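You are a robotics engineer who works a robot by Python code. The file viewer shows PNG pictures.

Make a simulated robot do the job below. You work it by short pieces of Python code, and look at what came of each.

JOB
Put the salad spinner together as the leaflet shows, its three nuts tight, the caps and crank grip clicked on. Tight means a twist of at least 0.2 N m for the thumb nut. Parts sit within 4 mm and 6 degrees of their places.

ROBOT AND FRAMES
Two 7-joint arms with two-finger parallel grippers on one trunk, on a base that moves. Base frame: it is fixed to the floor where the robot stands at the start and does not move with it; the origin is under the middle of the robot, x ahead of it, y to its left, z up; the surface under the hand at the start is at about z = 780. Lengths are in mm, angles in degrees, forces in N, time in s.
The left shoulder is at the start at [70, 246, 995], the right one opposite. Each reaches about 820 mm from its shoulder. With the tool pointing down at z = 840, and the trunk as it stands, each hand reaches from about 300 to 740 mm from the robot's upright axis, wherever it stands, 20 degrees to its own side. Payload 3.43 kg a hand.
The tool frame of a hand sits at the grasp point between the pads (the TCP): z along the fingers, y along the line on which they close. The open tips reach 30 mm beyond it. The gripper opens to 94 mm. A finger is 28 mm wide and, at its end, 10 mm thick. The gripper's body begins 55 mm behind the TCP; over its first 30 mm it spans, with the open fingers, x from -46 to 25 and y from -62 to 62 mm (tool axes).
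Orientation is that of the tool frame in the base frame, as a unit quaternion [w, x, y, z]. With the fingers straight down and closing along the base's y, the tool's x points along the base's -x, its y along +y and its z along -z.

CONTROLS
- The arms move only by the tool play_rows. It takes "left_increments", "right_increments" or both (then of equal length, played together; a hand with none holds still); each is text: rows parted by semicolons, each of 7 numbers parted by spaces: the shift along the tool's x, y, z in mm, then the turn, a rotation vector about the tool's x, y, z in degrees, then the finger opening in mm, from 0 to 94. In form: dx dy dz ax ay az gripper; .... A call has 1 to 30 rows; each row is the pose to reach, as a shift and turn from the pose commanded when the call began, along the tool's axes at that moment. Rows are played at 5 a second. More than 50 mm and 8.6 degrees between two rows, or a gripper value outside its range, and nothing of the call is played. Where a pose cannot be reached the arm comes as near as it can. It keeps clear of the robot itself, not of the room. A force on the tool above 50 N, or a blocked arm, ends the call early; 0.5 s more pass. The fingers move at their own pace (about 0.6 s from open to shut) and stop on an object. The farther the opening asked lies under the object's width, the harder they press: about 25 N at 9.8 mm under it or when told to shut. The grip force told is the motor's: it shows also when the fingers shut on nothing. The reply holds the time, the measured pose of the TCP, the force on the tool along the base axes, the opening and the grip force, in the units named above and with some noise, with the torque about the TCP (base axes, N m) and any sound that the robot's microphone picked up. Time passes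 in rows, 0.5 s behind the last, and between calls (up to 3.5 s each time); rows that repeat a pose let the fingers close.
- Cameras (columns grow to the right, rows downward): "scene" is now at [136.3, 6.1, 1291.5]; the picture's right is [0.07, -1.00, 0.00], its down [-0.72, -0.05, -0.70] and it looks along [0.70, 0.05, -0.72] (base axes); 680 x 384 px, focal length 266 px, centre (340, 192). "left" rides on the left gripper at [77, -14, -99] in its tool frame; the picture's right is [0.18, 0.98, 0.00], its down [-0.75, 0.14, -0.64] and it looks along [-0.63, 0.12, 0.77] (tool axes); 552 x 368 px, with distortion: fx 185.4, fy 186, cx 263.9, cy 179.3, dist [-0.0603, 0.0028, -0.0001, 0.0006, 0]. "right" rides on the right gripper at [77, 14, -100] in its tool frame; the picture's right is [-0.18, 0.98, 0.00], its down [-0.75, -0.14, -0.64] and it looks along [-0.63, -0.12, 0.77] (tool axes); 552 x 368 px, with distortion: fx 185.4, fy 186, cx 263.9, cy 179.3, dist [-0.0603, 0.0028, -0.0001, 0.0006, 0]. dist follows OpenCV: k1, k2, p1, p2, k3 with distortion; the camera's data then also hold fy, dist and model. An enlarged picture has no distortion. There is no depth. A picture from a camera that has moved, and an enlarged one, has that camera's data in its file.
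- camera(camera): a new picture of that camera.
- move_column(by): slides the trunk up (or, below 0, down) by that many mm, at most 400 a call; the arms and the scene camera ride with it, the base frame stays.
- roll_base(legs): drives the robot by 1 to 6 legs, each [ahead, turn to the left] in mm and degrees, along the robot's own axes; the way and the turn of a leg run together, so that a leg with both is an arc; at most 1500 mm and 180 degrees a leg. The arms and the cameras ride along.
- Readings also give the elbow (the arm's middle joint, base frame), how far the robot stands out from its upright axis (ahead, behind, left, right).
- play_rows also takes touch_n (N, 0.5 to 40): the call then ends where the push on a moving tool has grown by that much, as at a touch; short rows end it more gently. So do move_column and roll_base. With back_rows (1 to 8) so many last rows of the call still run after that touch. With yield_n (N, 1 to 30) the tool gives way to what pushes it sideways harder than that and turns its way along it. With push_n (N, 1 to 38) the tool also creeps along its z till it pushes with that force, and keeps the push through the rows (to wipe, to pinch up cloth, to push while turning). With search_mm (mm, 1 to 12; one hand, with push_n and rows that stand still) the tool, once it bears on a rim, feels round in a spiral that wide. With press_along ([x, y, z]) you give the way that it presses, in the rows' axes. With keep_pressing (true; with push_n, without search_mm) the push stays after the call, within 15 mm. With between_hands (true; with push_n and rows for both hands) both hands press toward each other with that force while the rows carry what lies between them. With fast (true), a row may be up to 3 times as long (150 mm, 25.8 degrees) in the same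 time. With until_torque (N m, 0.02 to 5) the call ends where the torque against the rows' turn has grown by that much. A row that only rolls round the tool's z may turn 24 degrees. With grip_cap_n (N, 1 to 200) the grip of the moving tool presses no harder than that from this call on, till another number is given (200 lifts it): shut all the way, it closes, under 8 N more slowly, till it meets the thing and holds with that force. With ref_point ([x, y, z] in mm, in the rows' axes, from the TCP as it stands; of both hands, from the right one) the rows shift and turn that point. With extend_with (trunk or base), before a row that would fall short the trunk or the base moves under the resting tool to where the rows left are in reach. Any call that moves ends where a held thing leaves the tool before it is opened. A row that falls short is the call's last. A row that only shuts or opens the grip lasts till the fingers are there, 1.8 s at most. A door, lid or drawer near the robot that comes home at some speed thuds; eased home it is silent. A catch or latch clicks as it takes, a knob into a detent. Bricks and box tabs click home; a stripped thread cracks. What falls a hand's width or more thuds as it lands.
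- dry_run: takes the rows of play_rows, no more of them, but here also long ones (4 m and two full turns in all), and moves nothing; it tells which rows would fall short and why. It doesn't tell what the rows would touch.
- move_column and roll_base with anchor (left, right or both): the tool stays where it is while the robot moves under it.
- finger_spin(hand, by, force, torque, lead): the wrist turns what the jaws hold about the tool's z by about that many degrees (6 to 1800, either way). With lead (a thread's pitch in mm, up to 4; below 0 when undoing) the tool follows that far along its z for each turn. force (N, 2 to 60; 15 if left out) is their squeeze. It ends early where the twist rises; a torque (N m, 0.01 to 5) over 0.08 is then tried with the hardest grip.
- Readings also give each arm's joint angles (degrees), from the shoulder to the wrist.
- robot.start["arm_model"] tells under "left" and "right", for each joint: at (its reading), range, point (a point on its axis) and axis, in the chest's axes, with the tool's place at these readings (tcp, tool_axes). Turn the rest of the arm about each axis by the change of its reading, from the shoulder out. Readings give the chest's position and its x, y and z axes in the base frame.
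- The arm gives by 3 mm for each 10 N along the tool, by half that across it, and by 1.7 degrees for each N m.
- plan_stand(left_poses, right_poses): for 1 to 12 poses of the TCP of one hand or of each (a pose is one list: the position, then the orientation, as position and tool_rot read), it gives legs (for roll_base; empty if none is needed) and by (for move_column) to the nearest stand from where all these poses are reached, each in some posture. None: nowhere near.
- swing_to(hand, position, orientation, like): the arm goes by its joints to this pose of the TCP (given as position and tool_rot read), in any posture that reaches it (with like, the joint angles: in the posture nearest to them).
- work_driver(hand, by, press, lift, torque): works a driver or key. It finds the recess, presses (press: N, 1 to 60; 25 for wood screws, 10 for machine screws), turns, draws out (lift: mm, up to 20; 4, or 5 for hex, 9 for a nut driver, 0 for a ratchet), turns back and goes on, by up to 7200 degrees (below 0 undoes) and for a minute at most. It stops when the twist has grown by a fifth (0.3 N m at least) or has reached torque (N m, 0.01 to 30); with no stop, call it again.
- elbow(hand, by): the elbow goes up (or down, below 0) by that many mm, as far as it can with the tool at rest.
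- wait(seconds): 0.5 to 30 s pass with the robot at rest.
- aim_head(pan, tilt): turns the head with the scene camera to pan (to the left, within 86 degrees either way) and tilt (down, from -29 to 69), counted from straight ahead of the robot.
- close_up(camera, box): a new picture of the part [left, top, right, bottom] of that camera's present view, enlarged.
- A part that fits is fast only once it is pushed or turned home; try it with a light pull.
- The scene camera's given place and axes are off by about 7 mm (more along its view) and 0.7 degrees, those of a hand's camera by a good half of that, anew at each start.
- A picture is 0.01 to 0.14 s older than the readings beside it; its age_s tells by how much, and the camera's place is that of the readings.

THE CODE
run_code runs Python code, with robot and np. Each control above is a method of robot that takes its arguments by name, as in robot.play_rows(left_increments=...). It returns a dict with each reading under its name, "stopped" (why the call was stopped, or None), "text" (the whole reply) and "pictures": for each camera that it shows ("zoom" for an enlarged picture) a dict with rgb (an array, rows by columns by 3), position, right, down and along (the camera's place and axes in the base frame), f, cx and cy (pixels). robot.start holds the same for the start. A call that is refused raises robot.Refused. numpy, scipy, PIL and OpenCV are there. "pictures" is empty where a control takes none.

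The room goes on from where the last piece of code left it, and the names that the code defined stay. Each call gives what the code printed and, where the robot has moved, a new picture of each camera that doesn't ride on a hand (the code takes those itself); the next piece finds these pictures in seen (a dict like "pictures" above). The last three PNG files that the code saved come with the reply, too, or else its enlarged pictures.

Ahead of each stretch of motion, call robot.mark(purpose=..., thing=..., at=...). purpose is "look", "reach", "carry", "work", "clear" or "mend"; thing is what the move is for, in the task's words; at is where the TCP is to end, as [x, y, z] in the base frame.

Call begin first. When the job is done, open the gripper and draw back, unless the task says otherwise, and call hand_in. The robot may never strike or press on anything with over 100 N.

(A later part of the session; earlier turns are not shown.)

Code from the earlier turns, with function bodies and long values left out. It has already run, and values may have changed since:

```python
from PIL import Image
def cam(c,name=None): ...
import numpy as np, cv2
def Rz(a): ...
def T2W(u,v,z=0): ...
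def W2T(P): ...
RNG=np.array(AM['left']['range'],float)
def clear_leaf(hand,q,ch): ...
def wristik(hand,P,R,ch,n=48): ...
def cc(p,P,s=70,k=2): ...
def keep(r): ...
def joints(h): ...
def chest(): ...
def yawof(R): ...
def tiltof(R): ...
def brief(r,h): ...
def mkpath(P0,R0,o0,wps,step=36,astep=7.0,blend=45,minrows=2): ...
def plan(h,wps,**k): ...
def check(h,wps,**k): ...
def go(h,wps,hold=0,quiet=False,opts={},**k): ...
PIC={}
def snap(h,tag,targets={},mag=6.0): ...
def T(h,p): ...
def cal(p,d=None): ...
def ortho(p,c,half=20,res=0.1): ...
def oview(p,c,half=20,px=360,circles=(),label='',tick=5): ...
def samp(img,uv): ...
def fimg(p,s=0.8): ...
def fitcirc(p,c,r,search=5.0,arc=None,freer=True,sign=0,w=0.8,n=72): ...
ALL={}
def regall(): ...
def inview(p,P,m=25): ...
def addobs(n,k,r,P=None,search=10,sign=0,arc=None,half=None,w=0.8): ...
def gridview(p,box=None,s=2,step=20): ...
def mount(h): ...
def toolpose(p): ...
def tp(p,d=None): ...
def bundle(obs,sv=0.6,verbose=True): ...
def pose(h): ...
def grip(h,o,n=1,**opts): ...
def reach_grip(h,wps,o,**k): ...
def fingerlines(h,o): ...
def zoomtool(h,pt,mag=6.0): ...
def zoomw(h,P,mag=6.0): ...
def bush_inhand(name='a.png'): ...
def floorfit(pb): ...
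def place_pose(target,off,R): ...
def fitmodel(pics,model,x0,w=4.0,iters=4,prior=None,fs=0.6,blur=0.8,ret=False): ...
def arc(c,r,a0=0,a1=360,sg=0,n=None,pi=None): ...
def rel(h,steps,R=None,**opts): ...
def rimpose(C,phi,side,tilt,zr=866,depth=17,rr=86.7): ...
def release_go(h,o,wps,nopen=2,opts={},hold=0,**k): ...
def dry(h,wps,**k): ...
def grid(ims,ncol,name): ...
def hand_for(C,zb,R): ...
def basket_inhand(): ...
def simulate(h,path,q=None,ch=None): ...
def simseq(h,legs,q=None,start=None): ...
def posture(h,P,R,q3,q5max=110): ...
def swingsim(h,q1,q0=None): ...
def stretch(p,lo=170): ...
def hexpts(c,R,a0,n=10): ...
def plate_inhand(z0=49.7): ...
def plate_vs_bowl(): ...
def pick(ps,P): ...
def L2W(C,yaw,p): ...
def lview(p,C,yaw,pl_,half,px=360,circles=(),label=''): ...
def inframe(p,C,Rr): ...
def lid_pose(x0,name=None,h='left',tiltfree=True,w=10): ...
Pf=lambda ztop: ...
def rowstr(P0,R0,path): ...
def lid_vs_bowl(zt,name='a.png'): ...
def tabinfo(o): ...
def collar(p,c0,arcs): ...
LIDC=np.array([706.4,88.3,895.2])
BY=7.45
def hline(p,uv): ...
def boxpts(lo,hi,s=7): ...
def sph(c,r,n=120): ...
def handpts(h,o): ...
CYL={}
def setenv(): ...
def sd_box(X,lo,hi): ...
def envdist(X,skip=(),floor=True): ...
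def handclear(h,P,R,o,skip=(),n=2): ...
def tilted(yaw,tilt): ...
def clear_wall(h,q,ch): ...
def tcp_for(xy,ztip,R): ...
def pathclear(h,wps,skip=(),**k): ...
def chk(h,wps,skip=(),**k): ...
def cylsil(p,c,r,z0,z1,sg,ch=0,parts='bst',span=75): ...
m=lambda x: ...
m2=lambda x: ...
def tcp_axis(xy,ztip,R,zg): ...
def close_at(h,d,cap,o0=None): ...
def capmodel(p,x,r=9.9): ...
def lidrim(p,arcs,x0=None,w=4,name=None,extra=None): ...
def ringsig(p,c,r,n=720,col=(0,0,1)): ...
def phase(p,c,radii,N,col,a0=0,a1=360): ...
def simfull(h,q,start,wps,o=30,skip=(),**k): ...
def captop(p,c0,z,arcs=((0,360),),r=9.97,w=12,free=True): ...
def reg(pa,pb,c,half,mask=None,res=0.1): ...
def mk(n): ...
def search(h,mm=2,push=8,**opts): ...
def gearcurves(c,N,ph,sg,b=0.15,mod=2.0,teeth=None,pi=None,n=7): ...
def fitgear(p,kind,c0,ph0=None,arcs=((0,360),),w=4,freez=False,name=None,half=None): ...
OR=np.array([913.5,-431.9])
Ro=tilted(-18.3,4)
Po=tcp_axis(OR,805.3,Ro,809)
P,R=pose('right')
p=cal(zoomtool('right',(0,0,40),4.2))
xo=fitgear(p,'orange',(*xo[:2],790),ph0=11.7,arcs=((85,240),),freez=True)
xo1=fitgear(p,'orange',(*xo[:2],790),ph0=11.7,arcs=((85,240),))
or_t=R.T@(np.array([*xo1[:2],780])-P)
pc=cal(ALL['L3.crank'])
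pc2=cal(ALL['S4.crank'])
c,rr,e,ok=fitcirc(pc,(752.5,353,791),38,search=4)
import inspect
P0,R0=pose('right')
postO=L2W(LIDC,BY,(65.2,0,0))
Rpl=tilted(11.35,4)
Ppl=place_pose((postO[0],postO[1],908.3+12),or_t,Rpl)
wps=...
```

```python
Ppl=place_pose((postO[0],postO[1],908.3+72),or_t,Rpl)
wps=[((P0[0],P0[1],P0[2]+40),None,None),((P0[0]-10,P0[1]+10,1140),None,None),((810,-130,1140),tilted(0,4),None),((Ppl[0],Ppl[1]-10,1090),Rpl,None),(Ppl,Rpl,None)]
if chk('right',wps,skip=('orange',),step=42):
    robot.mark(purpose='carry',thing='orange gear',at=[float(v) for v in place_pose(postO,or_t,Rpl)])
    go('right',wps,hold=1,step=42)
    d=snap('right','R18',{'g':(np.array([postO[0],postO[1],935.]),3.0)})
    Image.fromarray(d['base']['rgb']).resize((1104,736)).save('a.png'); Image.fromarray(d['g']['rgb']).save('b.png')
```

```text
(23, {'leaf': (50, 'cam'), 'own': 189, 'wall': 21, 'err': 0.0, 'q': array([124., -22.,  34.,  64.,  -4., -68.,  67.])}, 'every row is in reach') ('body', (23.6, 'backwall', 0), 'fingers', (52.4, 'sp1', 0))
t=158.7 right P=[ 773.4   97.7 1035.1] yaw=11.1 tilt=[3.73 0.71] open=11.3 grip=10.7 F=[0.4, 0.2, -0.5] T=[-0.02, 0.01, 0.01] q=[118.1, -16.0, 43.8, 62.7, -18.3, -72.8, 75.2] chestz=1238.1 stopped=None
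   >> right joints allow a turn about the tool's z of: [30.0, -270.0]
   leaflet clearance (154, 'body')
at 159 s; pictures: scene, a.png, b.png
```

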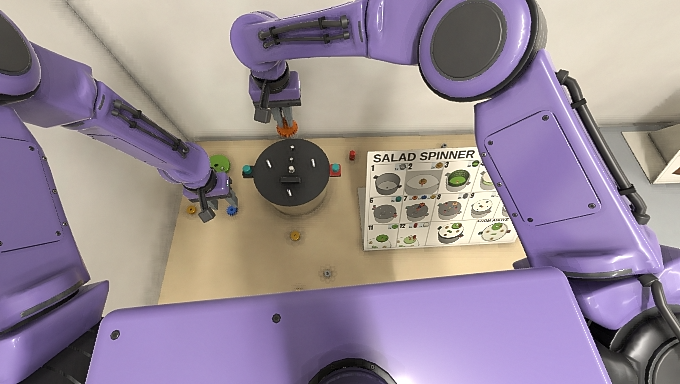

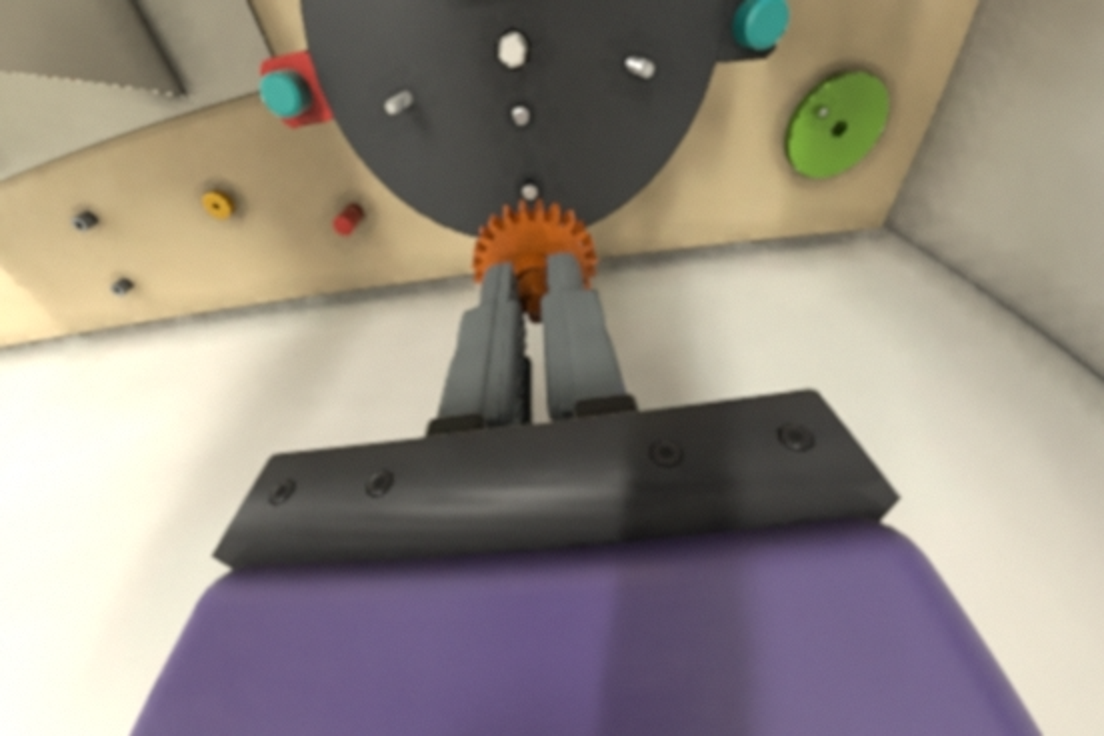

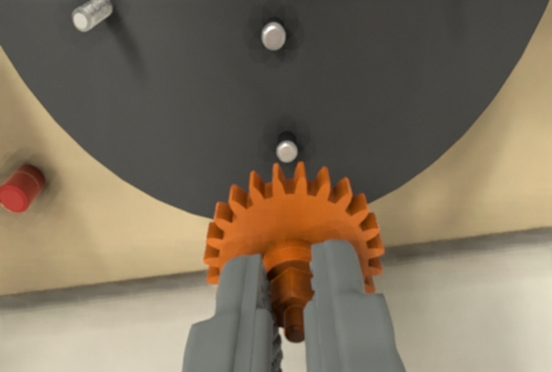

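```python
postB=L2W(LIDC,BY,(26.4,0,0))
d=PIC['R18']; b=cal(d['base'])
x=lidrim(b,[(-150,-102,1),(-78,-25,1),(25,78,1),(105,150,1)],name='a.png')
z1=zoomw('right',(postO[0]-12,postO[1]-1,908.3)); z2=zoomw('right',(LIDC[0]+10,LIDC[1],907)); z3=zoomtool('right',(10,0,44),5)
d['pO']=z1;d['hex']=z2;d['gear']=z3
dz=x[2]-LIDC[2]
for nm,p,c in (('O',z1,postO),('B',z1,postB),('B2',z2,postB)):
    print(nm,fitcirc(cal(p),np.array([c[0],c[1],908.3+dz]),3.5,search=4))
Image.fromarray(np.hstack([oview(cal(z1),(postO[0],postO[1],908.3+dz),10,400,label='O'),oview(cal(z2),(postB[0],postB[1],908.3+dz),10,400,label='B'),oview(cal(z2),(LIDC[0],LIDC[1],907+dz),12,400,label='hex')])).save('b.png')
Image.fromarray(z3['rgb']).resize((1104,736),Image.BICUBIC).save('c.png')
print(pose('right')[0])
```

```text
fit [706.53  88.49 892.97] sd [0.58 0.22 0.73] rms px 0.10 ok 56/98
O (array([771.64,  97.5 , 906.07]), np.float64(4.062175610524994), 0.027747296772921405, 1.0)
B (array([733.27,  92.42, 906.07]), np.float64(4.0361525675813885), 0.024561831791929806, 0.8472222222222222)
B2 (array([733.26,  92.44, 906.07]), np.float64(4.046729702773278), 0.019327255218637478, 1.0)
[ 773.22   98.18 1033.5 ]
at 159 s; pictures: a.png, b.png, c.png
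```

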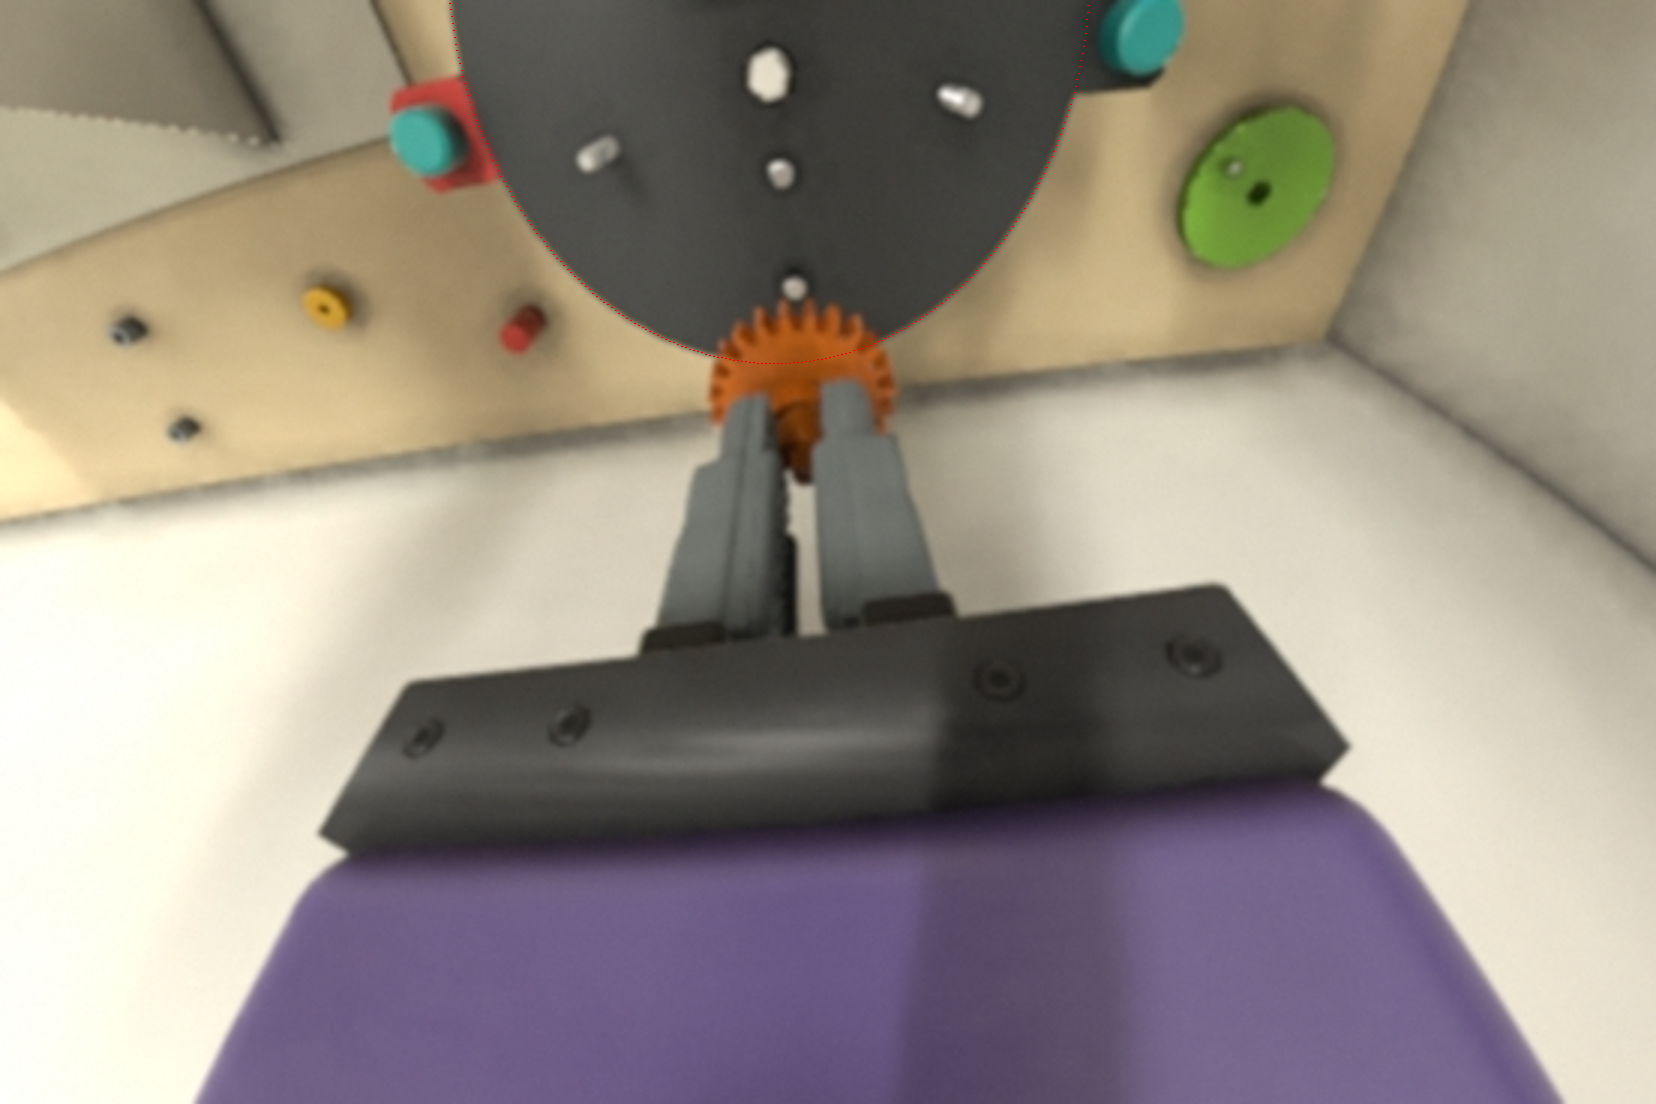

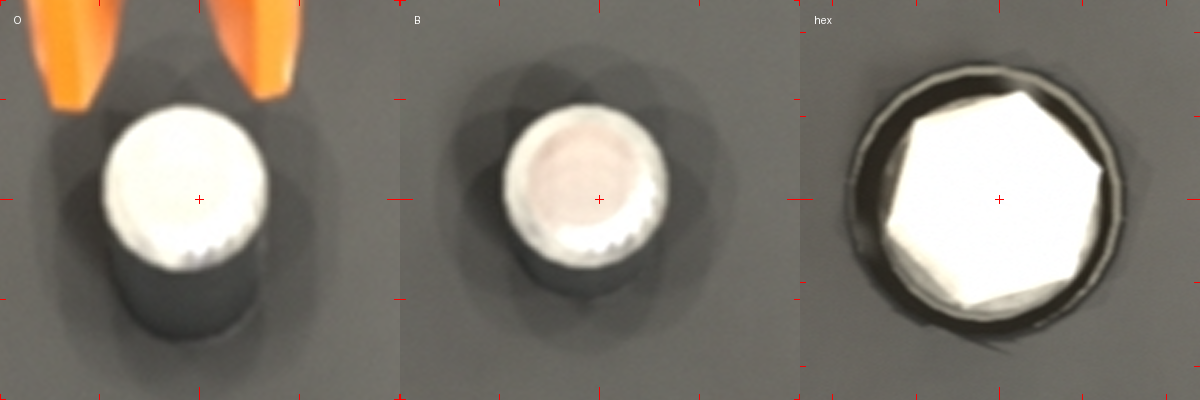

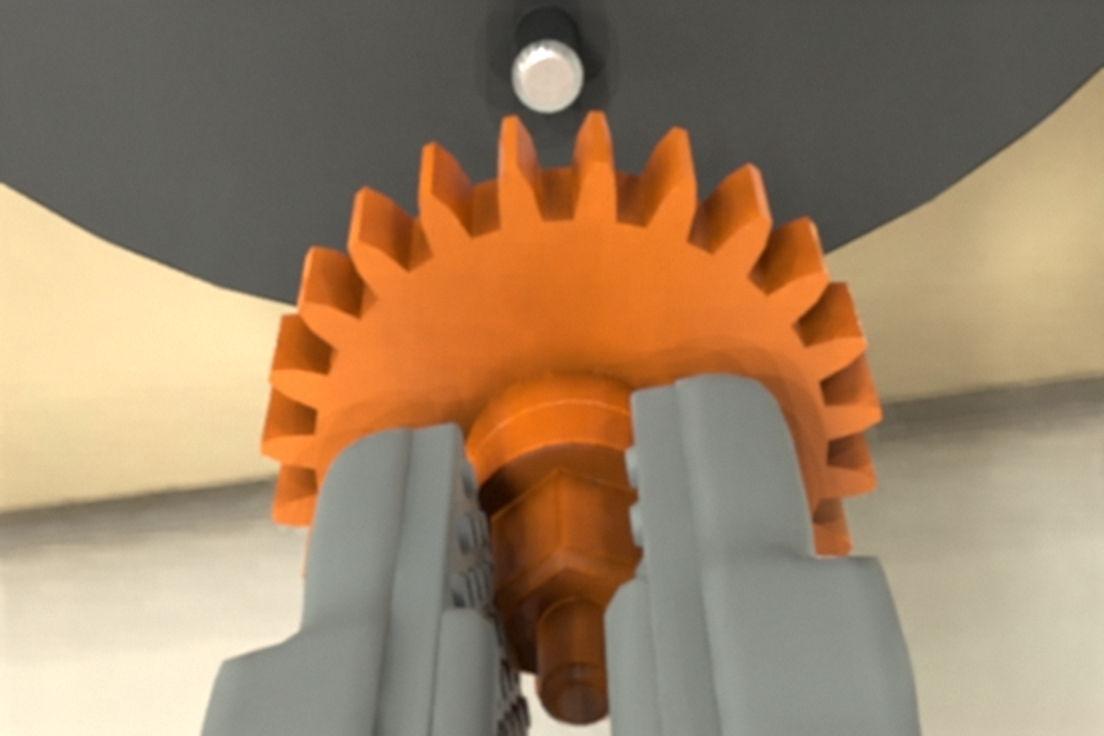

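```python
def hexcurves(c,Rv,a0,sg,n=10,t0=0.15,t1=0.85,edges=range(6)):
    V=[np.array([c[0]+Rv*np.cos(np.radians(a0+60*k)),c[1]+Rv*np.sin(np.radians(a0+60*k)),c[2]]) for k in range(7)]
    out=[]
    for k in edges:
        P=np.array([V[k]+(V[k+1]-V[k])*t for t in np.linspace(t0,t1,n)]); a=np.radians(a0+60*k+30)
        out.append((P,np.tile([np.cos(a),np.sin(a),0],(n,1)),sg))
    return out
xh=fitmodel(cal(z2),lambda x:hexcurves((x[0],x[1],907+dz),x[2],x[3],-1),[706.4,88.6,6.6,45.3],w=8,iters=5)
print([k for k in PIC['R17']])
# gear pose in the tool frame now
Pn,Rn=toolpose(z3)
Rg=tilted(0,4)   # tool in gear frame as at grasp
def ingear(p):
    q=tp(p); # tool frame -> gear frame
    C=or_t; Rr=Rg.T
    return inframe(q,C,Rr)
g=ingear(z3)
print(g['position'])
xg=fitgear(g,'orange',(0,0,10),ph0=0,arcs=((100,260),),freez=False)
xg=fitgear(g,'orange',(0,0,10),ph0=0,arcs=((100,260),),freez=True,name='a.png')
for k,p in PIC['R17'].items():
    if k!='base':
        print(k); fitgear(ingear(p),'orange',(0,0,10),ph0=0,arcs=((100,260),),freez=False)
```

```text
fit [706.52  88.62   6.8   45.19] sd [0.04 0.04 0.03 1.05] rms px 0.56 ok 54/60
['base', 'gear', 'hex', 'sp1', 'sp2']
[-78.22  10.58 144.05]
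  fit [-0.05 -0.02 -0.03  0.33 10.  ] sd [0.03 0.07 0.16 0.02 0.  ] rms px 0.35 ok 123/154
  fit [-0.14  0.01 -0.    0.34 10.17] sd [0.5  0.1  0.14 0.05 0.85] rms px 0.42 ok 125/154
gear
  fit [-0.15 -0.   -0.39  0.32 10.  ] sd [0.07 0.12 0.21 0.05 0.  ] rms px 0.71 ok 56/154
hex
  fit [-0.13  0.1   0.45  0.2  10.  ] sd [0.05 0.08 0.13 0.04 0.  ] rms px 0.65 ok 57/154
sp1
  fit [ 0.   0.   0.   0.2 10. ] sd [9.  9.  9.  0.3 0. ] rms px 0.00 ok 0/154
sp2
  fit [ 0.   0.   0.   0.2 10. ] sd [9.  9.  9.  0.3 0. ] rms px 0.00 ok 0/154
at 159 s; pictures: a.png
```

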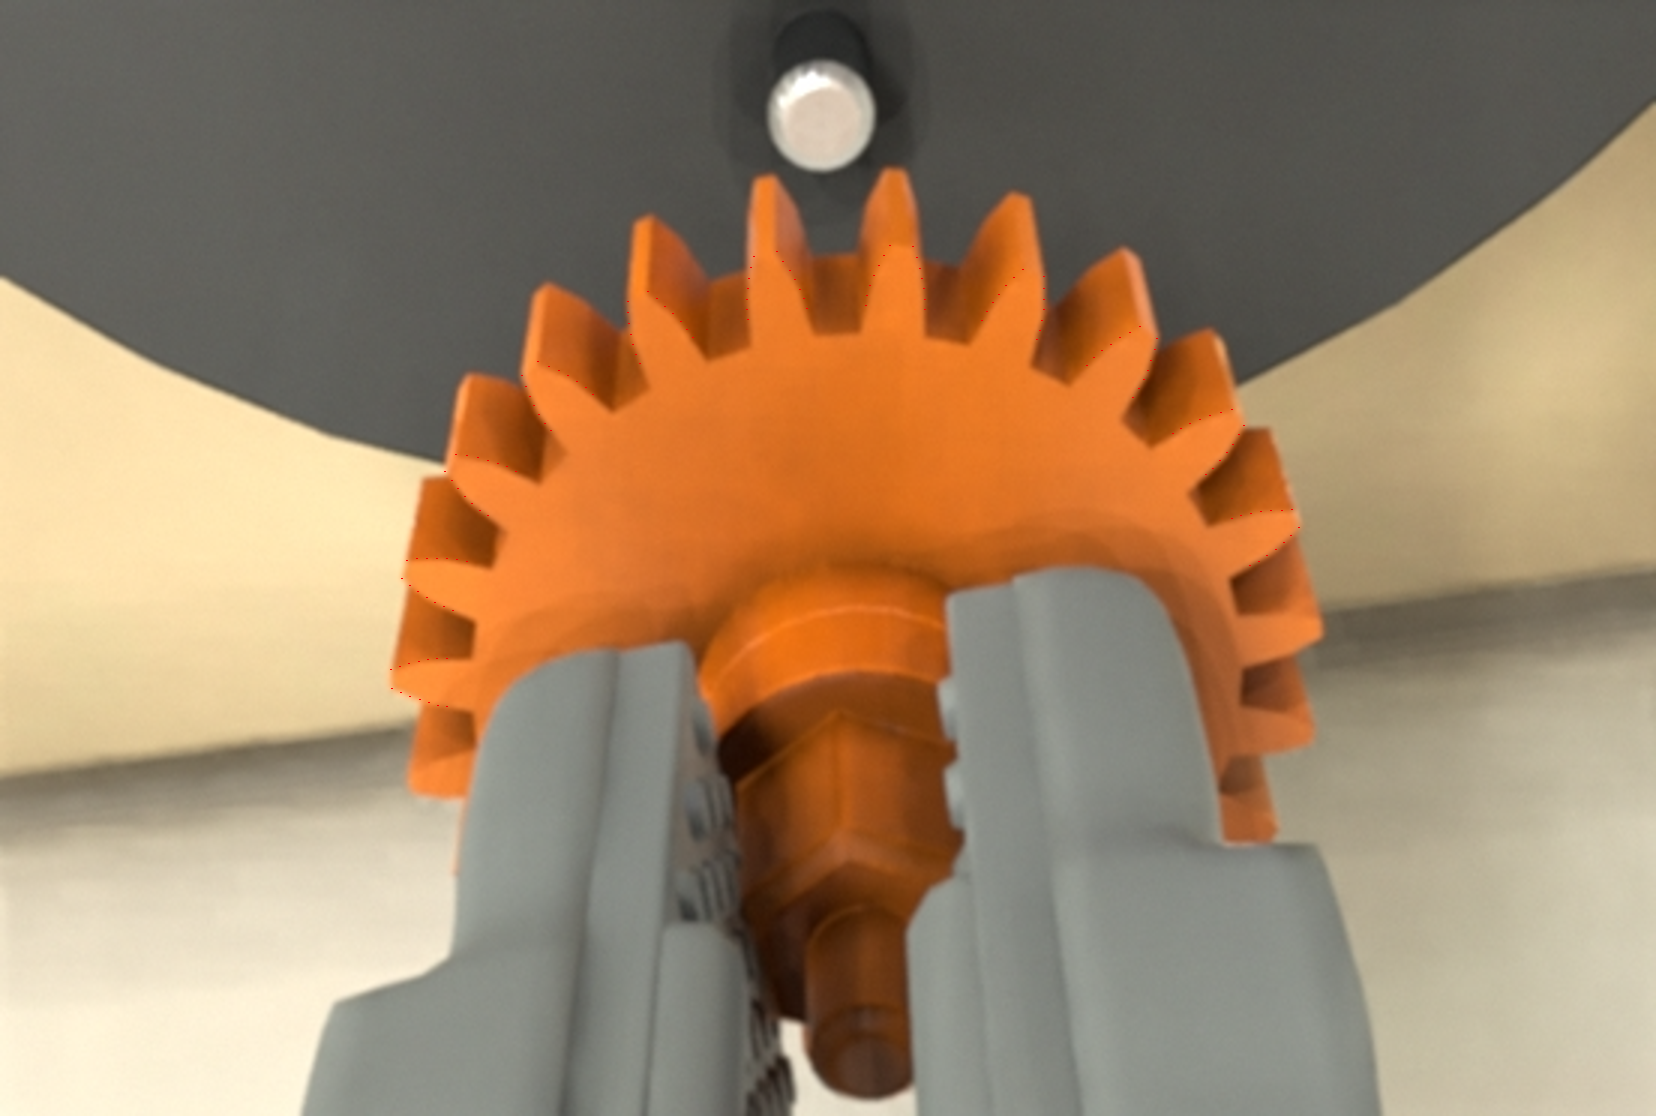

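```python
Pn,Rn=pose('right'); print(Pn+Rn@or_t, tiltof(Rn), yawof(Rn))
tgt=np.array([771.6,97.45,906.07])
Pp=place_pose(tgt+[0,0,3],or_t,Rpl)
wps=[(Pp,Rpl,None)]
if chk('right',wps,skip=('orange',),step=25):
    go('right',wps,hold=1,step=25)
    d=snap('right','R19'); b=cal(d['base'])
    x=lidrim(b,[(-130,-102,1),(-78,-35,1),(35,78,1),(105,130,1)],name='a.png')
    z1=zoomw('right',(postB[0],postB[1],908.3),5); d['pB']=z1
    dz=x[2]-LIDC[2]
    print(fitcirc(cal(z1),np.array([postB[0],postB[1],908.3+dz]),4,search=4))
    Pn,Rn=pose('right'); print('gear bottom',Pn+Rn@or_t)
    zs=zoomw('scene',(postO[0],postO[1],915)); d['sc']=zs
    Image.fromarray(zs['rgb']).resize((1360,768),Image.BICUBIC).save('b.png'); Image.fromarray(z1['rgb']).save('c.png')
```

```text
[774.48  98.35 979.26] [3.71 0.73] 11.191606211152651
(5, {'leaf': (139, 'body'), 'own': 221, 'wall': 85, 'err': 0.0, 'q': array([111., -19.,  40.,  61., -23., -65.,  74.])}, 'every row is in reach') ('body', (86.1, 'backwall', 0), 'fingers', (24.0, 'postO', 4))
t=160.1 right P=[770.3  96.7 964.5] yaw=11.1 tilt=[4.07 0.74] open=11.3 grip=10.8 F=[0.3, 0.9, -0.8] T=[0.04, 0.0, 0.04] q=[109.3, -16.9, 42.2, 61.7, -27.5, -66.1, 76.3] chestz=1238.4 stopped=None
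   >> right joints allow a turn about the tool's z of: [40.0, -270.0]
   leaflet clearance (137, 'body')
  fit [707.    87.97 894.61] sd [0.57 0.19 0.4 ] rms px 0.13 ok 46/68
(array([733.62,  91.79, 907.71]), np.float64(4.042174015996129), 0.0198332246511705, 1.0)
gear bottom [772.01  96.45 909.47]
at 160 s; pictures: scene, a.png, b.png, c.png
```

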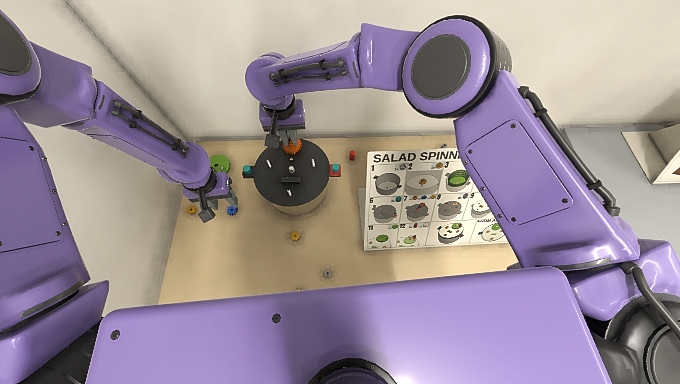

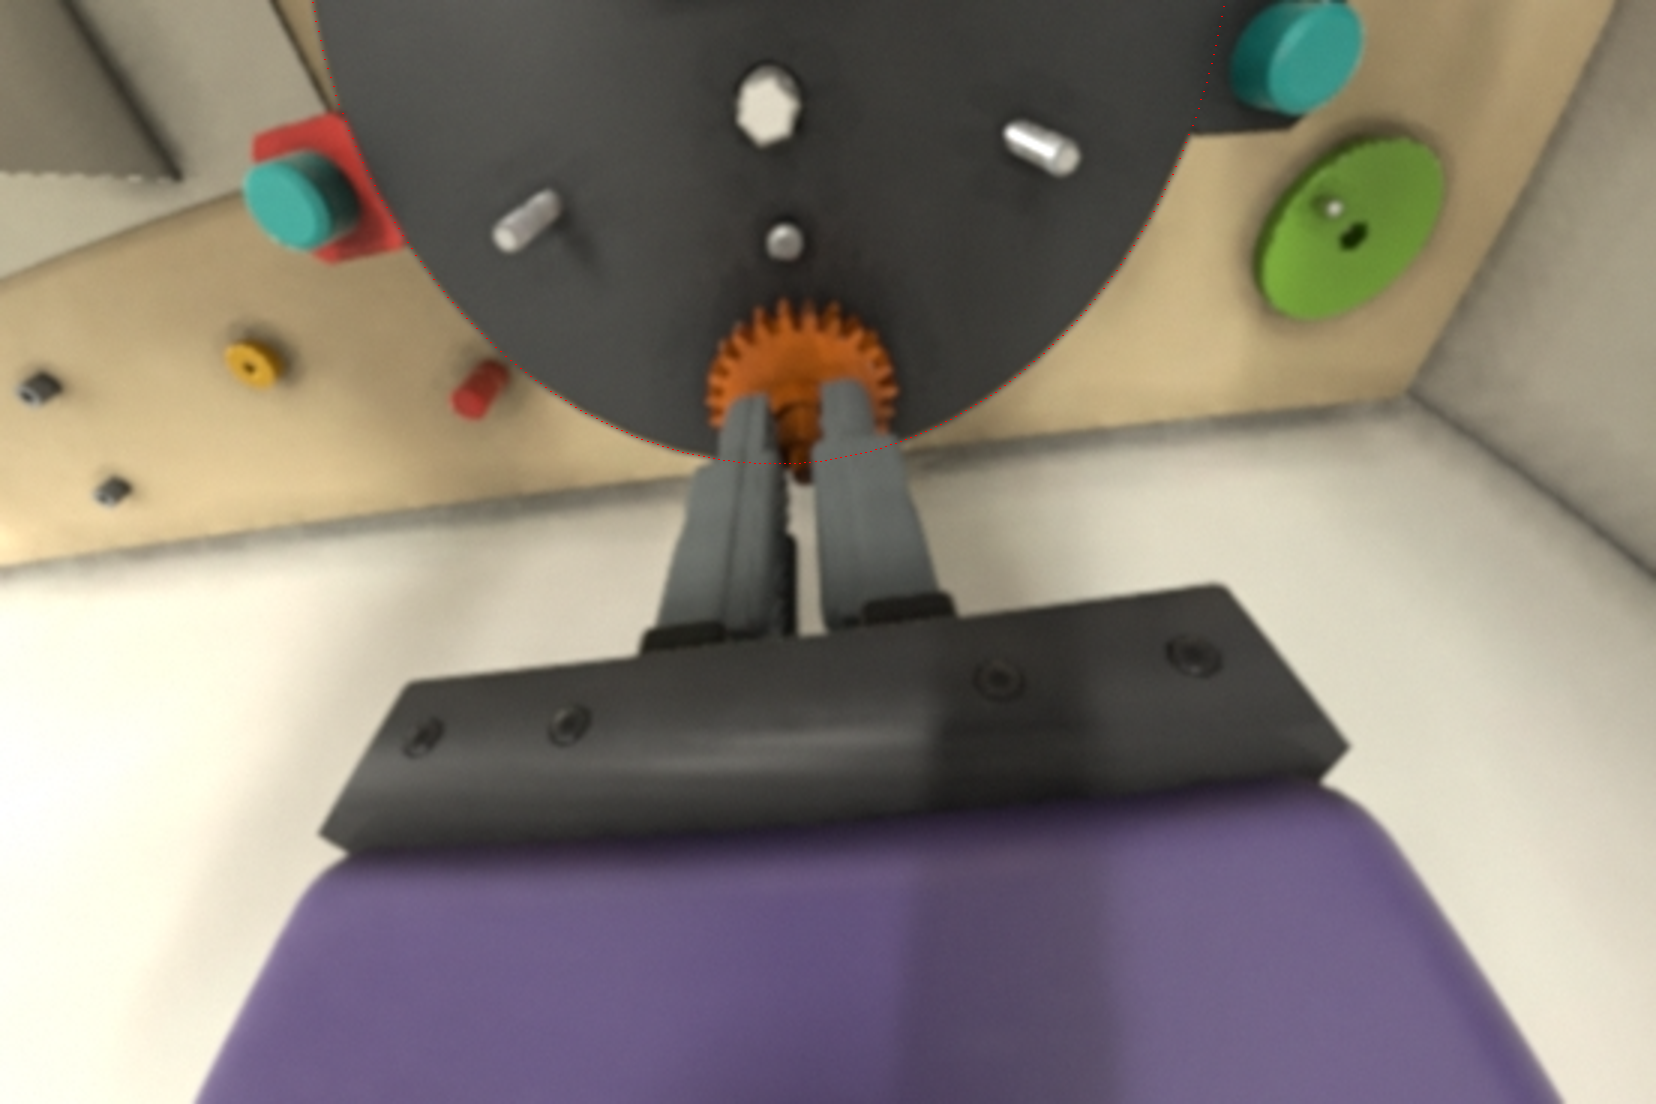

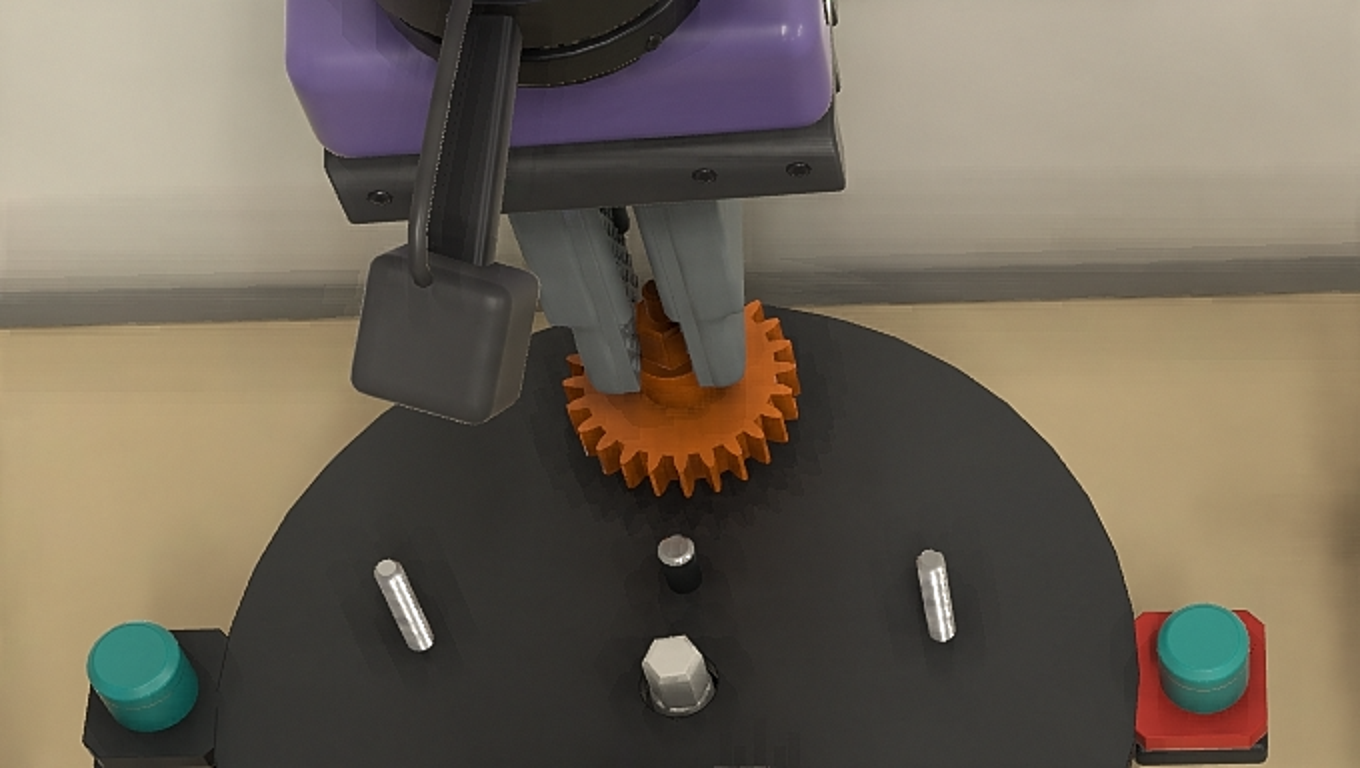

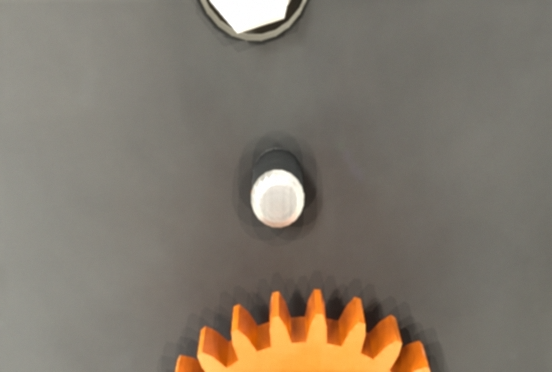

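```python
r=rel('right',[(0,0.4,-0.5),(0,0.4,-3),(0,0.4,-6),(0,0.4,-9),(0,0.4,-12),(0,0.4,-14),(0,0.4,-15.5),(0,0.4,-16.5)],touch_n=3)
Pn,Rn=pose('right'); print('gear bottom',Pn+Rn@or_t)
zs=zoomw('scene',(postO[0],postO[1],915)); Image.fromarray(zs['rgb']).resize((1360,768),Image.BICUBIC).save('b.png')
```

```text
t=162.3 right P=[770.2  96.4 949.3] yaw=11.1 tilt=[4.07 0.74] open=11.3 grip=10.7 F=[-0.5, -0.6, 0.8] T=[-0.01, 0.0, 0.02] q=[105.9, -16.0, 44.2, 60.5, -32.1, -66.6, 78.0] chestz=1241.0 stopped=stopped in row 8 (right hand): the force on the tool changed by as much as was asked; the commanded pose now lies on the row's line, as far along as the tool got
   >> right joints allow a turn about the tool's z of: [60.0, -270.0]
   >> stopped in row 8 (right hand): the force on the tool changed by as much as was asked; the commanded pose now lies on the row's line, as far along as the tool got
gear bottom [771.37  97.15 895.74]
at 162 s; pictures: scene, b.png
```

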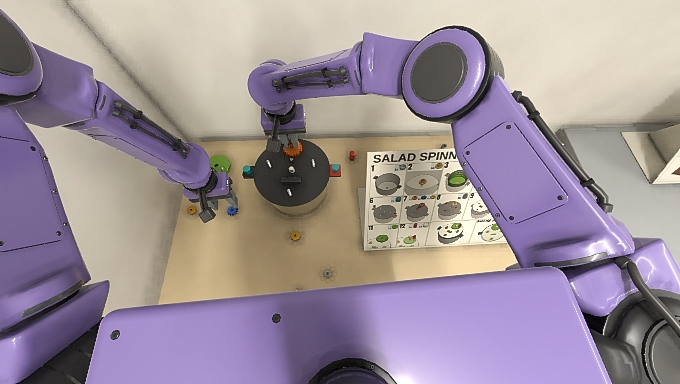

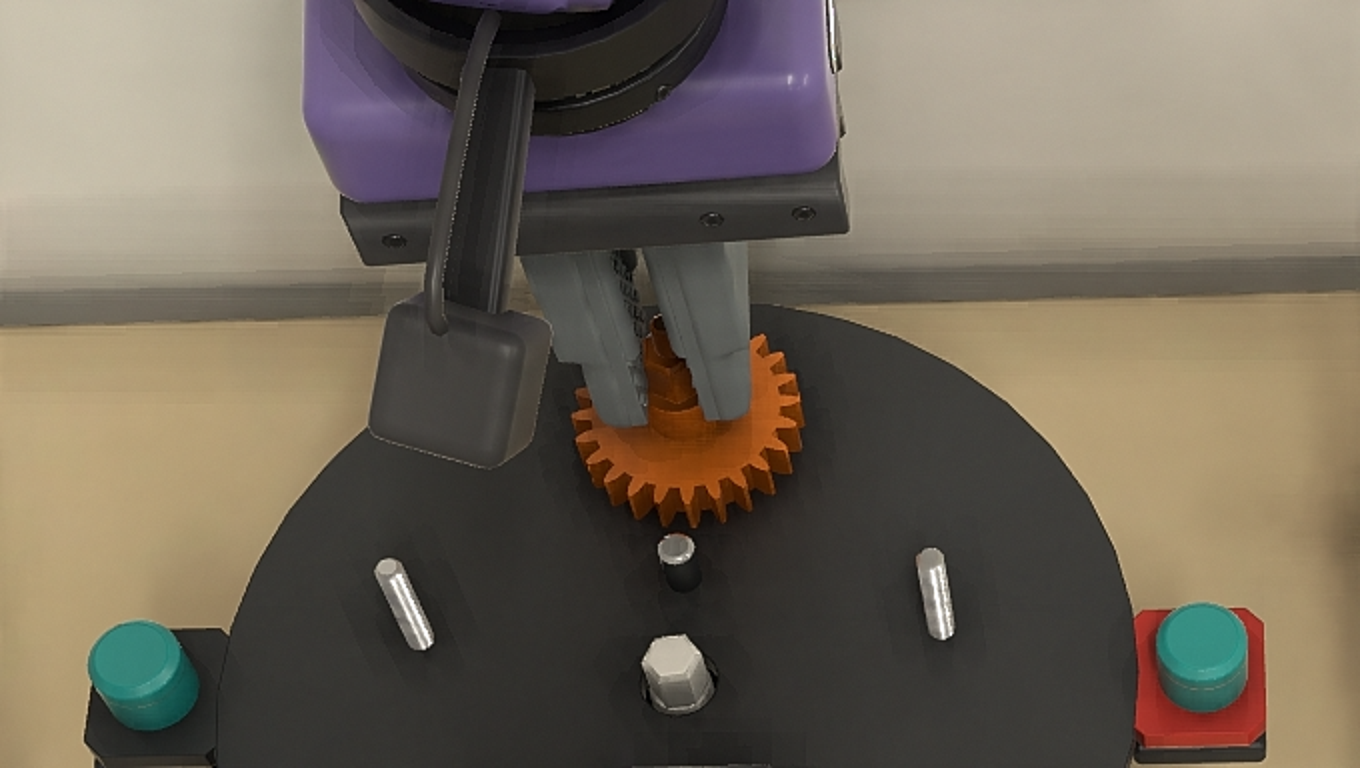

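```python
del CYL['postO']
CYL['orange']=(postO[0],postO[1],26,895,905.5); CYL['orHub']=(postO[0],postO[1],9,895,917.5); CYL['orHex']=(postO[0],postO[1],7,895,930); CYL['orPin']=(postO[0],postO[1],3,895,939)
Pn,Rn=pose('right')
for yaw,tl in ((98,0),(75,0),(60,0),(120,0),(-82,0),(-60,0),(60,-6),(45,-8)):
    R=tilted(yaw,tl); Pg=tcp_axis((827.6,-344.7),783.5,R,790)
    Pl=Pg+[0,0,45]
    wps=[(Pn+[0,0,45],None,30),((790,-20,1110),None,None),((Pg[0],Pg[1]+40,1140),R,None),((Pg[0],Pg[1],1040),R,None),(Pl,R,None),(Pg,R,None)]
    print(yaw,tl,end=' '); simfull('right',joints('right'),(Pn,Rn),wps,o=30,skip=('sp2','orHex','orPin','orHub'),step=42,astep=8)
```

```text
98 0 26 {'leaf': (-12, 'fore'), 'own': 215, 'wall': 64, 'err': 0.0, 'q': array([ 89.,  52.,  50.,  85., -71., -58., -40.])} body (25.3, 'leaflet', 814) fingers (17.5, 'orange', 954)
75 0 23 {'leaf': (-8, 'fore'), 'own': 215, 'wall': 65, 'err': 0.0, 'q': array([ 92.,  50.,  46.,  85., -69., -55., -18.])} body (12.4, 'leaflet', 814) fingers (17.5, 'orange', 954)
60 0 22 {'leaf': (-10, 'cam'), 'own': 215, 'wall': 69, 'err': 0.0, 'q': array([ 94.,  49.,  42.,  85., -67., -54.,  -3.])} body (-1.5, 'leaflet', 824) fingers (17.5, 'orange', 954)
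120 0 28 {'leaf': (-15, 'fore'), 'own': 215, 'wall': 64, 'err': 0.0, 'q': array([ 86.,  53.,  55.,  85., -72., -60., -61.])} body (18.9, 'leaflet', 814) fingers (17.5, 'orange', 954)
-82 0 26 {'leaf': (8, 'body'), 'own': 211, 'wall': 64, 'err': 0.0, 'q': array([107.,  29.,  11.,  85., -35., -32., 117.])} body (25.3, 'leaflet', 814) fingers (17.5, 'orange', 954)
-60 0 24 {'leaf': (12, 'fore'), 'own': 212, 'wall': 65, 'err': 0.0, 'q': array([106.,  33.,  16.,  85., -44., -36., 102.])} body (20.2, 'leaflet', 814) fingers (17.4, 'orange', 954)
60 -6 21 {'leaf': (0, 'cam'), 'own': 216, 'wall': 62, 'err': 0.0, 'q': array([ 93.,  45.,  43.,  81., -65., -61.,   1.])} body (5.3, 'leaflet', 813) fingers (17.5, 'orange', 954)
45 -8 21 {'leaf': (-6, 'cam'), 'own': 216, 'wall': 55, 'err': 0.0, 'q': array([ 93.,  43.,  41.,  78., -59., -62.,  13.])} body (0.5, 'leaflet', 813) fingers (17.5, 'orange', 954)
at 162 s; pictures: none, as the robot has not moved
```

```python
ch=chest()
print(RNG)
for yaw,tl in ((98,0),(-82,0),(-60,0),(-60,-8),(-45,-10),(-30,-14),(8,-18),(8,-20),(30,-16),(60,-10)):
    R=tilted(yaw,tl); Pg=tcp_axis((827.6,-344.7),783.5,R,790)
    S=[q for q in wristik('right',Pg,R,ch,n=96) if abs(q[4])<110 and q[5]<=0]
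    S=sorted(S,key=lambda q:q[2])
    print(yaw,tl,handclear('right',Pg,R,30,('sp2',),1),[(int(q[2]),clear_leaf('right',q,ch)[0],clear_wall('right',q,ch)) for q in S[::max(1,len(S)//9)]])
```

```text
[[ -66.  170.]
 [ -23.  147.]
 [-147.  147.]
 [   2.  144.]
 [-164.  164.]
 [-164.  164.]
 [-172.  172.]]
98 0 ([(25.3, 'leaflet')], [(40.1, 'leaflet')]) [(-45, 8, 70), (-27, 8, 70), (-10, 8, 70), (7, 8, 70), (25, 7, 70), (42, -6, 70), (60, -18, 70), (77, -28, 70), (95, -40, 70), (112, -47, 70)]
-82 0 ([(25.3, 'leaflet')], [(40.1, 'leaflet')]) [(-45, 8, 70), (-27, 8, 70), (-10, 8, 70), (7, 8, 70), (25, 7, 70), (42, -6, 70), (60, -18, 70), (77, -28, 70), (95, -40, 70), (112, -47, 70)]
-60 0 ([(20.2, 'leaflet')], [(37.2, 'leaflet')]) [(-45, 9, 70), (-27, 13, 70), (-10, 13, 70), (7, 13, 70), (25, 7, 70), (42, -6, 70), (60, -18, 70), (77, -28, 70), (95, -40, 70), (112, -47, 70)]
-60 -8 ([(24.6, 'leaflet')], [(37.5, 'leaflet')]) [(-55, 8, 65), (-37, 18, 65), (-20, 18, 65), (-2, 18, 65), (15, 17, 65), (32, 5, 65), (50, -7, 65), (67, -20, 65), (85, -33, 65), (102, -44, 65), (120, -44, 65)]
-45 -10 ([(29.2, 'leaflet')], [(37.5, 'leaflet')]) [(-57, 10, 61), (-37, 28, 61), (-17, 29, 61), (2, 29, 61), (22, 18, 61), (42, 4, 61), (62, -13, 61), (82, -27, 61), (102, -40, 61)]
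-30 -14 ([(32.8, 'leaflet')], [(39.4, 'leaflet')]) [(-60, 14, 42), (-40, 24, 42), (-20, 24, 42), (0, 24, 42), (20, 24, 42), (40, 14, 42), (60, -2, 42), (80, -20, 42), (100, -38, 42), (120, -45, 42)]
8 -18 ([(22.8, 'leaflet')], [(48.7, 'sp1')]) [(-72, 0, 17), (-52, 16, 17), (-32, 16, 17), (-12, 16, 17), (7, 16, 17), (27, 16, 17), (47, 16, 17), (67, 1, 17), (87, -21, 17), (107, -42, 17)]
8 -20 ([(17.1, 'backwall')], [(47.8, 'sp1')]) [(-72, 0, 10), (-52, 21, 10), (-32, 21, 10), (-12, 21, 10), (7, 21, 10), (27, 22, 10), (47, 22, 10), (67, 1, 10), (87, -20, 10), (107, -40, 10)]
30 -16 ([(14.6, 'leaflet')], [(40.3, 'sp1')]) [(-57, 9, 28), (-37, 9, 28), (-17, 9, 28), (2, 9, 28), (22, 9, 28), (42, 9, 28), (62, 4, 28), (82, -16, 28), (102, -37, 28)]
60 -10 ([(11.8, 'leaflet')], [(37.6, 'leaflet')]) [(-42, 6, 60), (-25, 6, 60), (-7, 6, 60), (10, 6, 60), (27, 6, 60), (45, 6, 60), (62, -8, 60), (80, -22, 60), (97, -38, 60), (115, -46, 60)]
at 162 s; pictures: none, as the robot has not moved
```

```python
for yaw,tl in ((-45,-10),(-50,-12),(-42,-12),(-55,-12)):
    R=tilted(yaw,tl); Pg=tcp_axis((827.6,-344.7),784.5,R,791)
    Pl=Pg+[0,0,45]
    wps=[(Pn+[0,0,45],None,30),((790,-20,1110),None,None),((Pg[0]+15,Pg[1]+40,1130),R,None),((Pg[0]+15,Pg[1],1030),R,None),(Pl+[5,0,0],R,None),(Pg,R,None)]
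    print(yaw,tl,Pg,end=' '); simfull('right',joints('right'),(Pn,Rn),wps,o=30,skip=('sp2','orHex','orPin','orHub'),step=42,astep=8)
    print('   ',np.round(posture('right',Pg+[15,0,290],R,0)))
```

```text
-45 -10 [ 830.47 -347.57  814.04] 22 {'leaf': (16, 'fore'), 'own': 215, 'wall': 42, 'err': 0.0, 'q': array([100.,  40.,  26.,  76., -31., -49.,  75.])} body (29.4, 'leaflet', 814) fingers (17.5, 'orange', 954)
    [147.  25.   0.  89.   5. -76.  73.]
-50 -12 [ 830.72 -348.42  813.84] 22 {'leaf': (16, 'fore'), 'own': 216, 'wall': 40, 'err': 0.0, 'q': array([ 99.,  40.,  26.,  75., -28., -50.,  76.])} body (29.3, 'leaflet', 814) fingers (17.5, 'orange', 954)
    [147.  27.   0.  88.   7. -77.  77.]
-42 -12 [ 831.21 -347.95  813.84] 22 {'leaf': (19, 'fore'), 'own': 216, 'wall': 35, 'err': 0.0, 'q': array([ 98.,  40.,  28.,  74., -29., -53.,  71.])} body (32.3, 'leaflet', 814) fingers (17.5, 'orange', 954)
    [146.  25.   0.  87.   8. -78.  69.]
-55 -12 [ 830.39 -348.68  813.84] 23 {'leaf': (14, 'fore'), 'own': 215, 'wall': 42, 'err': 0.0, 'q': array([100.,  41.,  25.,  76., -27., -48.,  80.])} body (27.9, 'leaflet', 814) fingers (17.5, 'orange', 954)
    [148.  27.   0.  89.   6. -75.  81.]
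at 162 s; pictures: none, as the robot has not moved
```

```python
Rs2=tilted(-45,-10); Pg2=tcp_axis((827.6,-344.7),784.5,Rs2,791)
P1=Pn+[0,-5,65]
s=simulate('right',mkpath(Pn,Rn,30,[(P1,None,None)])); print(s); q0=s['q']
for zt in (960,1000,1060):
  for q3 in (-5,5):
    Pt=np.array([Pg2[0]+8,Pg2[1],zt]); q1=posture('right',Pt,Rs2,q3); print(zt,q1.round())
    if q3==5: swingsim('right',q1,q0)
    simfull('right',q1,(Pt,Rs2),[(Pg2+[3,0,45],None,None),(Pg2,None,None)],skip=('sp2',))
```

```text
{'leaf': (137, 'body'), 'own': 228, 'wall': 89, 'err': 0.0, 'q': array([114., -13.,  48.,  65., -28., -72.,  79.])}
960 [129.  20.  -5.  89.  11. -53.  55.]
6 {'leaf': (29, 'body'), 'own': 278, 'wall': 53, 'err': 0.0, 'q': array([105.,  21.,   1.,  76.,  10., -41.,  48.])} body (29.4, 'leaflet', 814) fingers (37.6, 'leaflet', 814)
960 [129.  31.   5.  89.  -8. -56.  69.]
   [ 769.   93. 1016.] (143, 'body') 227 91 [4. 1.]
   [ 818.   20. 1012.] (115, 'cam') 242 51 [ 4. -1.]
   [ 852.  -58. 1008.] (83, 'cam') 249 23 [ 2. -2.]
   [ 872. -137. 1002.] (82, 'cam') 256 8 [ 0. -1.]
   [ 875. -215.  992.] (84, 'cam') 265 9 [-2.  0.]
   [ 864. -286.  978.] (73, 'cam') 276 24 [-5.  3.]
   [ 838. -348.  960.] (47, 'body') 287 53 [-7.  7.]
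6 {'leaf': (26, 'fore'), 'own': 290, 'wall': 53, 'err': 0.0, 'q': array([104.,  30.,  12.,  76., -11., -43.,  61.])} body (29.4, 'leaflet', 814) fingers (37.6, 'leaflet', 814)
1000 [135.  20.  -5.  91.  10. -58.  59.]
7 {'leaf': (29, 'body'), 'own': 270, 'wall': 53, 'err': 0.0, 'q': array([105.,  22.,   2.,  76.,   7., -41.,  50.])} body (29.4, 'leaflet', 814) fingers (37.6, 'leaflet', 814)
1000 [135.  32.   5.  91.  -8. -61.  72.]
   [ 769.   93. 1016.] (143, 'body') 227 91 [4. 1.]
   [ 820.   17. 1020.] (117, 'cam') 240 51 [ 4. -2.]
   [ 856.  -63. 1024.] (91, 'cam') 246 23 [ 3. -3.]
   [ 875. -144. 1026.] (96, 'cam') 251 9 [ 1. -3.]
   [ 877. -222. 1023.] (101, 'cam') 259 9 [-2. -1.]
   [ 864. -291. 1015.] (93, 'cam') 269 25 [-4.  2.]
   [ 838. -348. 1000.] (55, 'body') 281 53 [-7.  7.]
7 {'leaf': (25, 'fore'), 'own': 284, 'wall': 53, 'err': 0.0, 'q': array([104.,  31.,  13.,  76., -13., -44.,  63.])} body (29.4, 'leaflet', 814) fingers (37.6, 'leaflet', 814)
1060 [143.  21.  -5.  92.  10. -67.  64.]
9 {'leaf': (29, 'body'), 'own': 259, 'wall': 53, 'err': 0.0, 'q': array([105.,  23.,   4.,  76.,   5., -42.,  52.])} body (29.4, 'leaflet', 814) fingers (37.6, 'leaflet', 814)
1060 [143.  32.   5.  92.  -6. -70.  77.]
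   [ 769.   93. 1016.] (143, 'body') 227 91 [4. 1.]
   [ 823.   14. 1031.] (122, 'cam') 238 50 [ 5. -2.]
   [ 860.  -69. 1047.] (106, 'cam') 241 22 [ 4. -4.]
   [ 878. -152. 1061.] (120, 'cam') 245 9 [ 2. -5.]
   [ 879. -229. 1068.] (132, 'cam') 252 11 [-1. -3.]
   [ 865. -295. 1068.] (123, 'body') 261 26 [-4.  1.]
   [ 838. -348. 1060.] (91, 'body') 272 53 [-7.  7.]
9 {'leaf': (24, 'fore'), 'own': 274, 'wall': 53, 'err': 0.0, 'q': array([103.,  32.,  14.,  76., -15., -44.,  64.])} body (29.4, 'leaflet', 814) fingers (37.6, 'leaflet', 814)
at 162 s; pictures: none, as the robot has not moved
```

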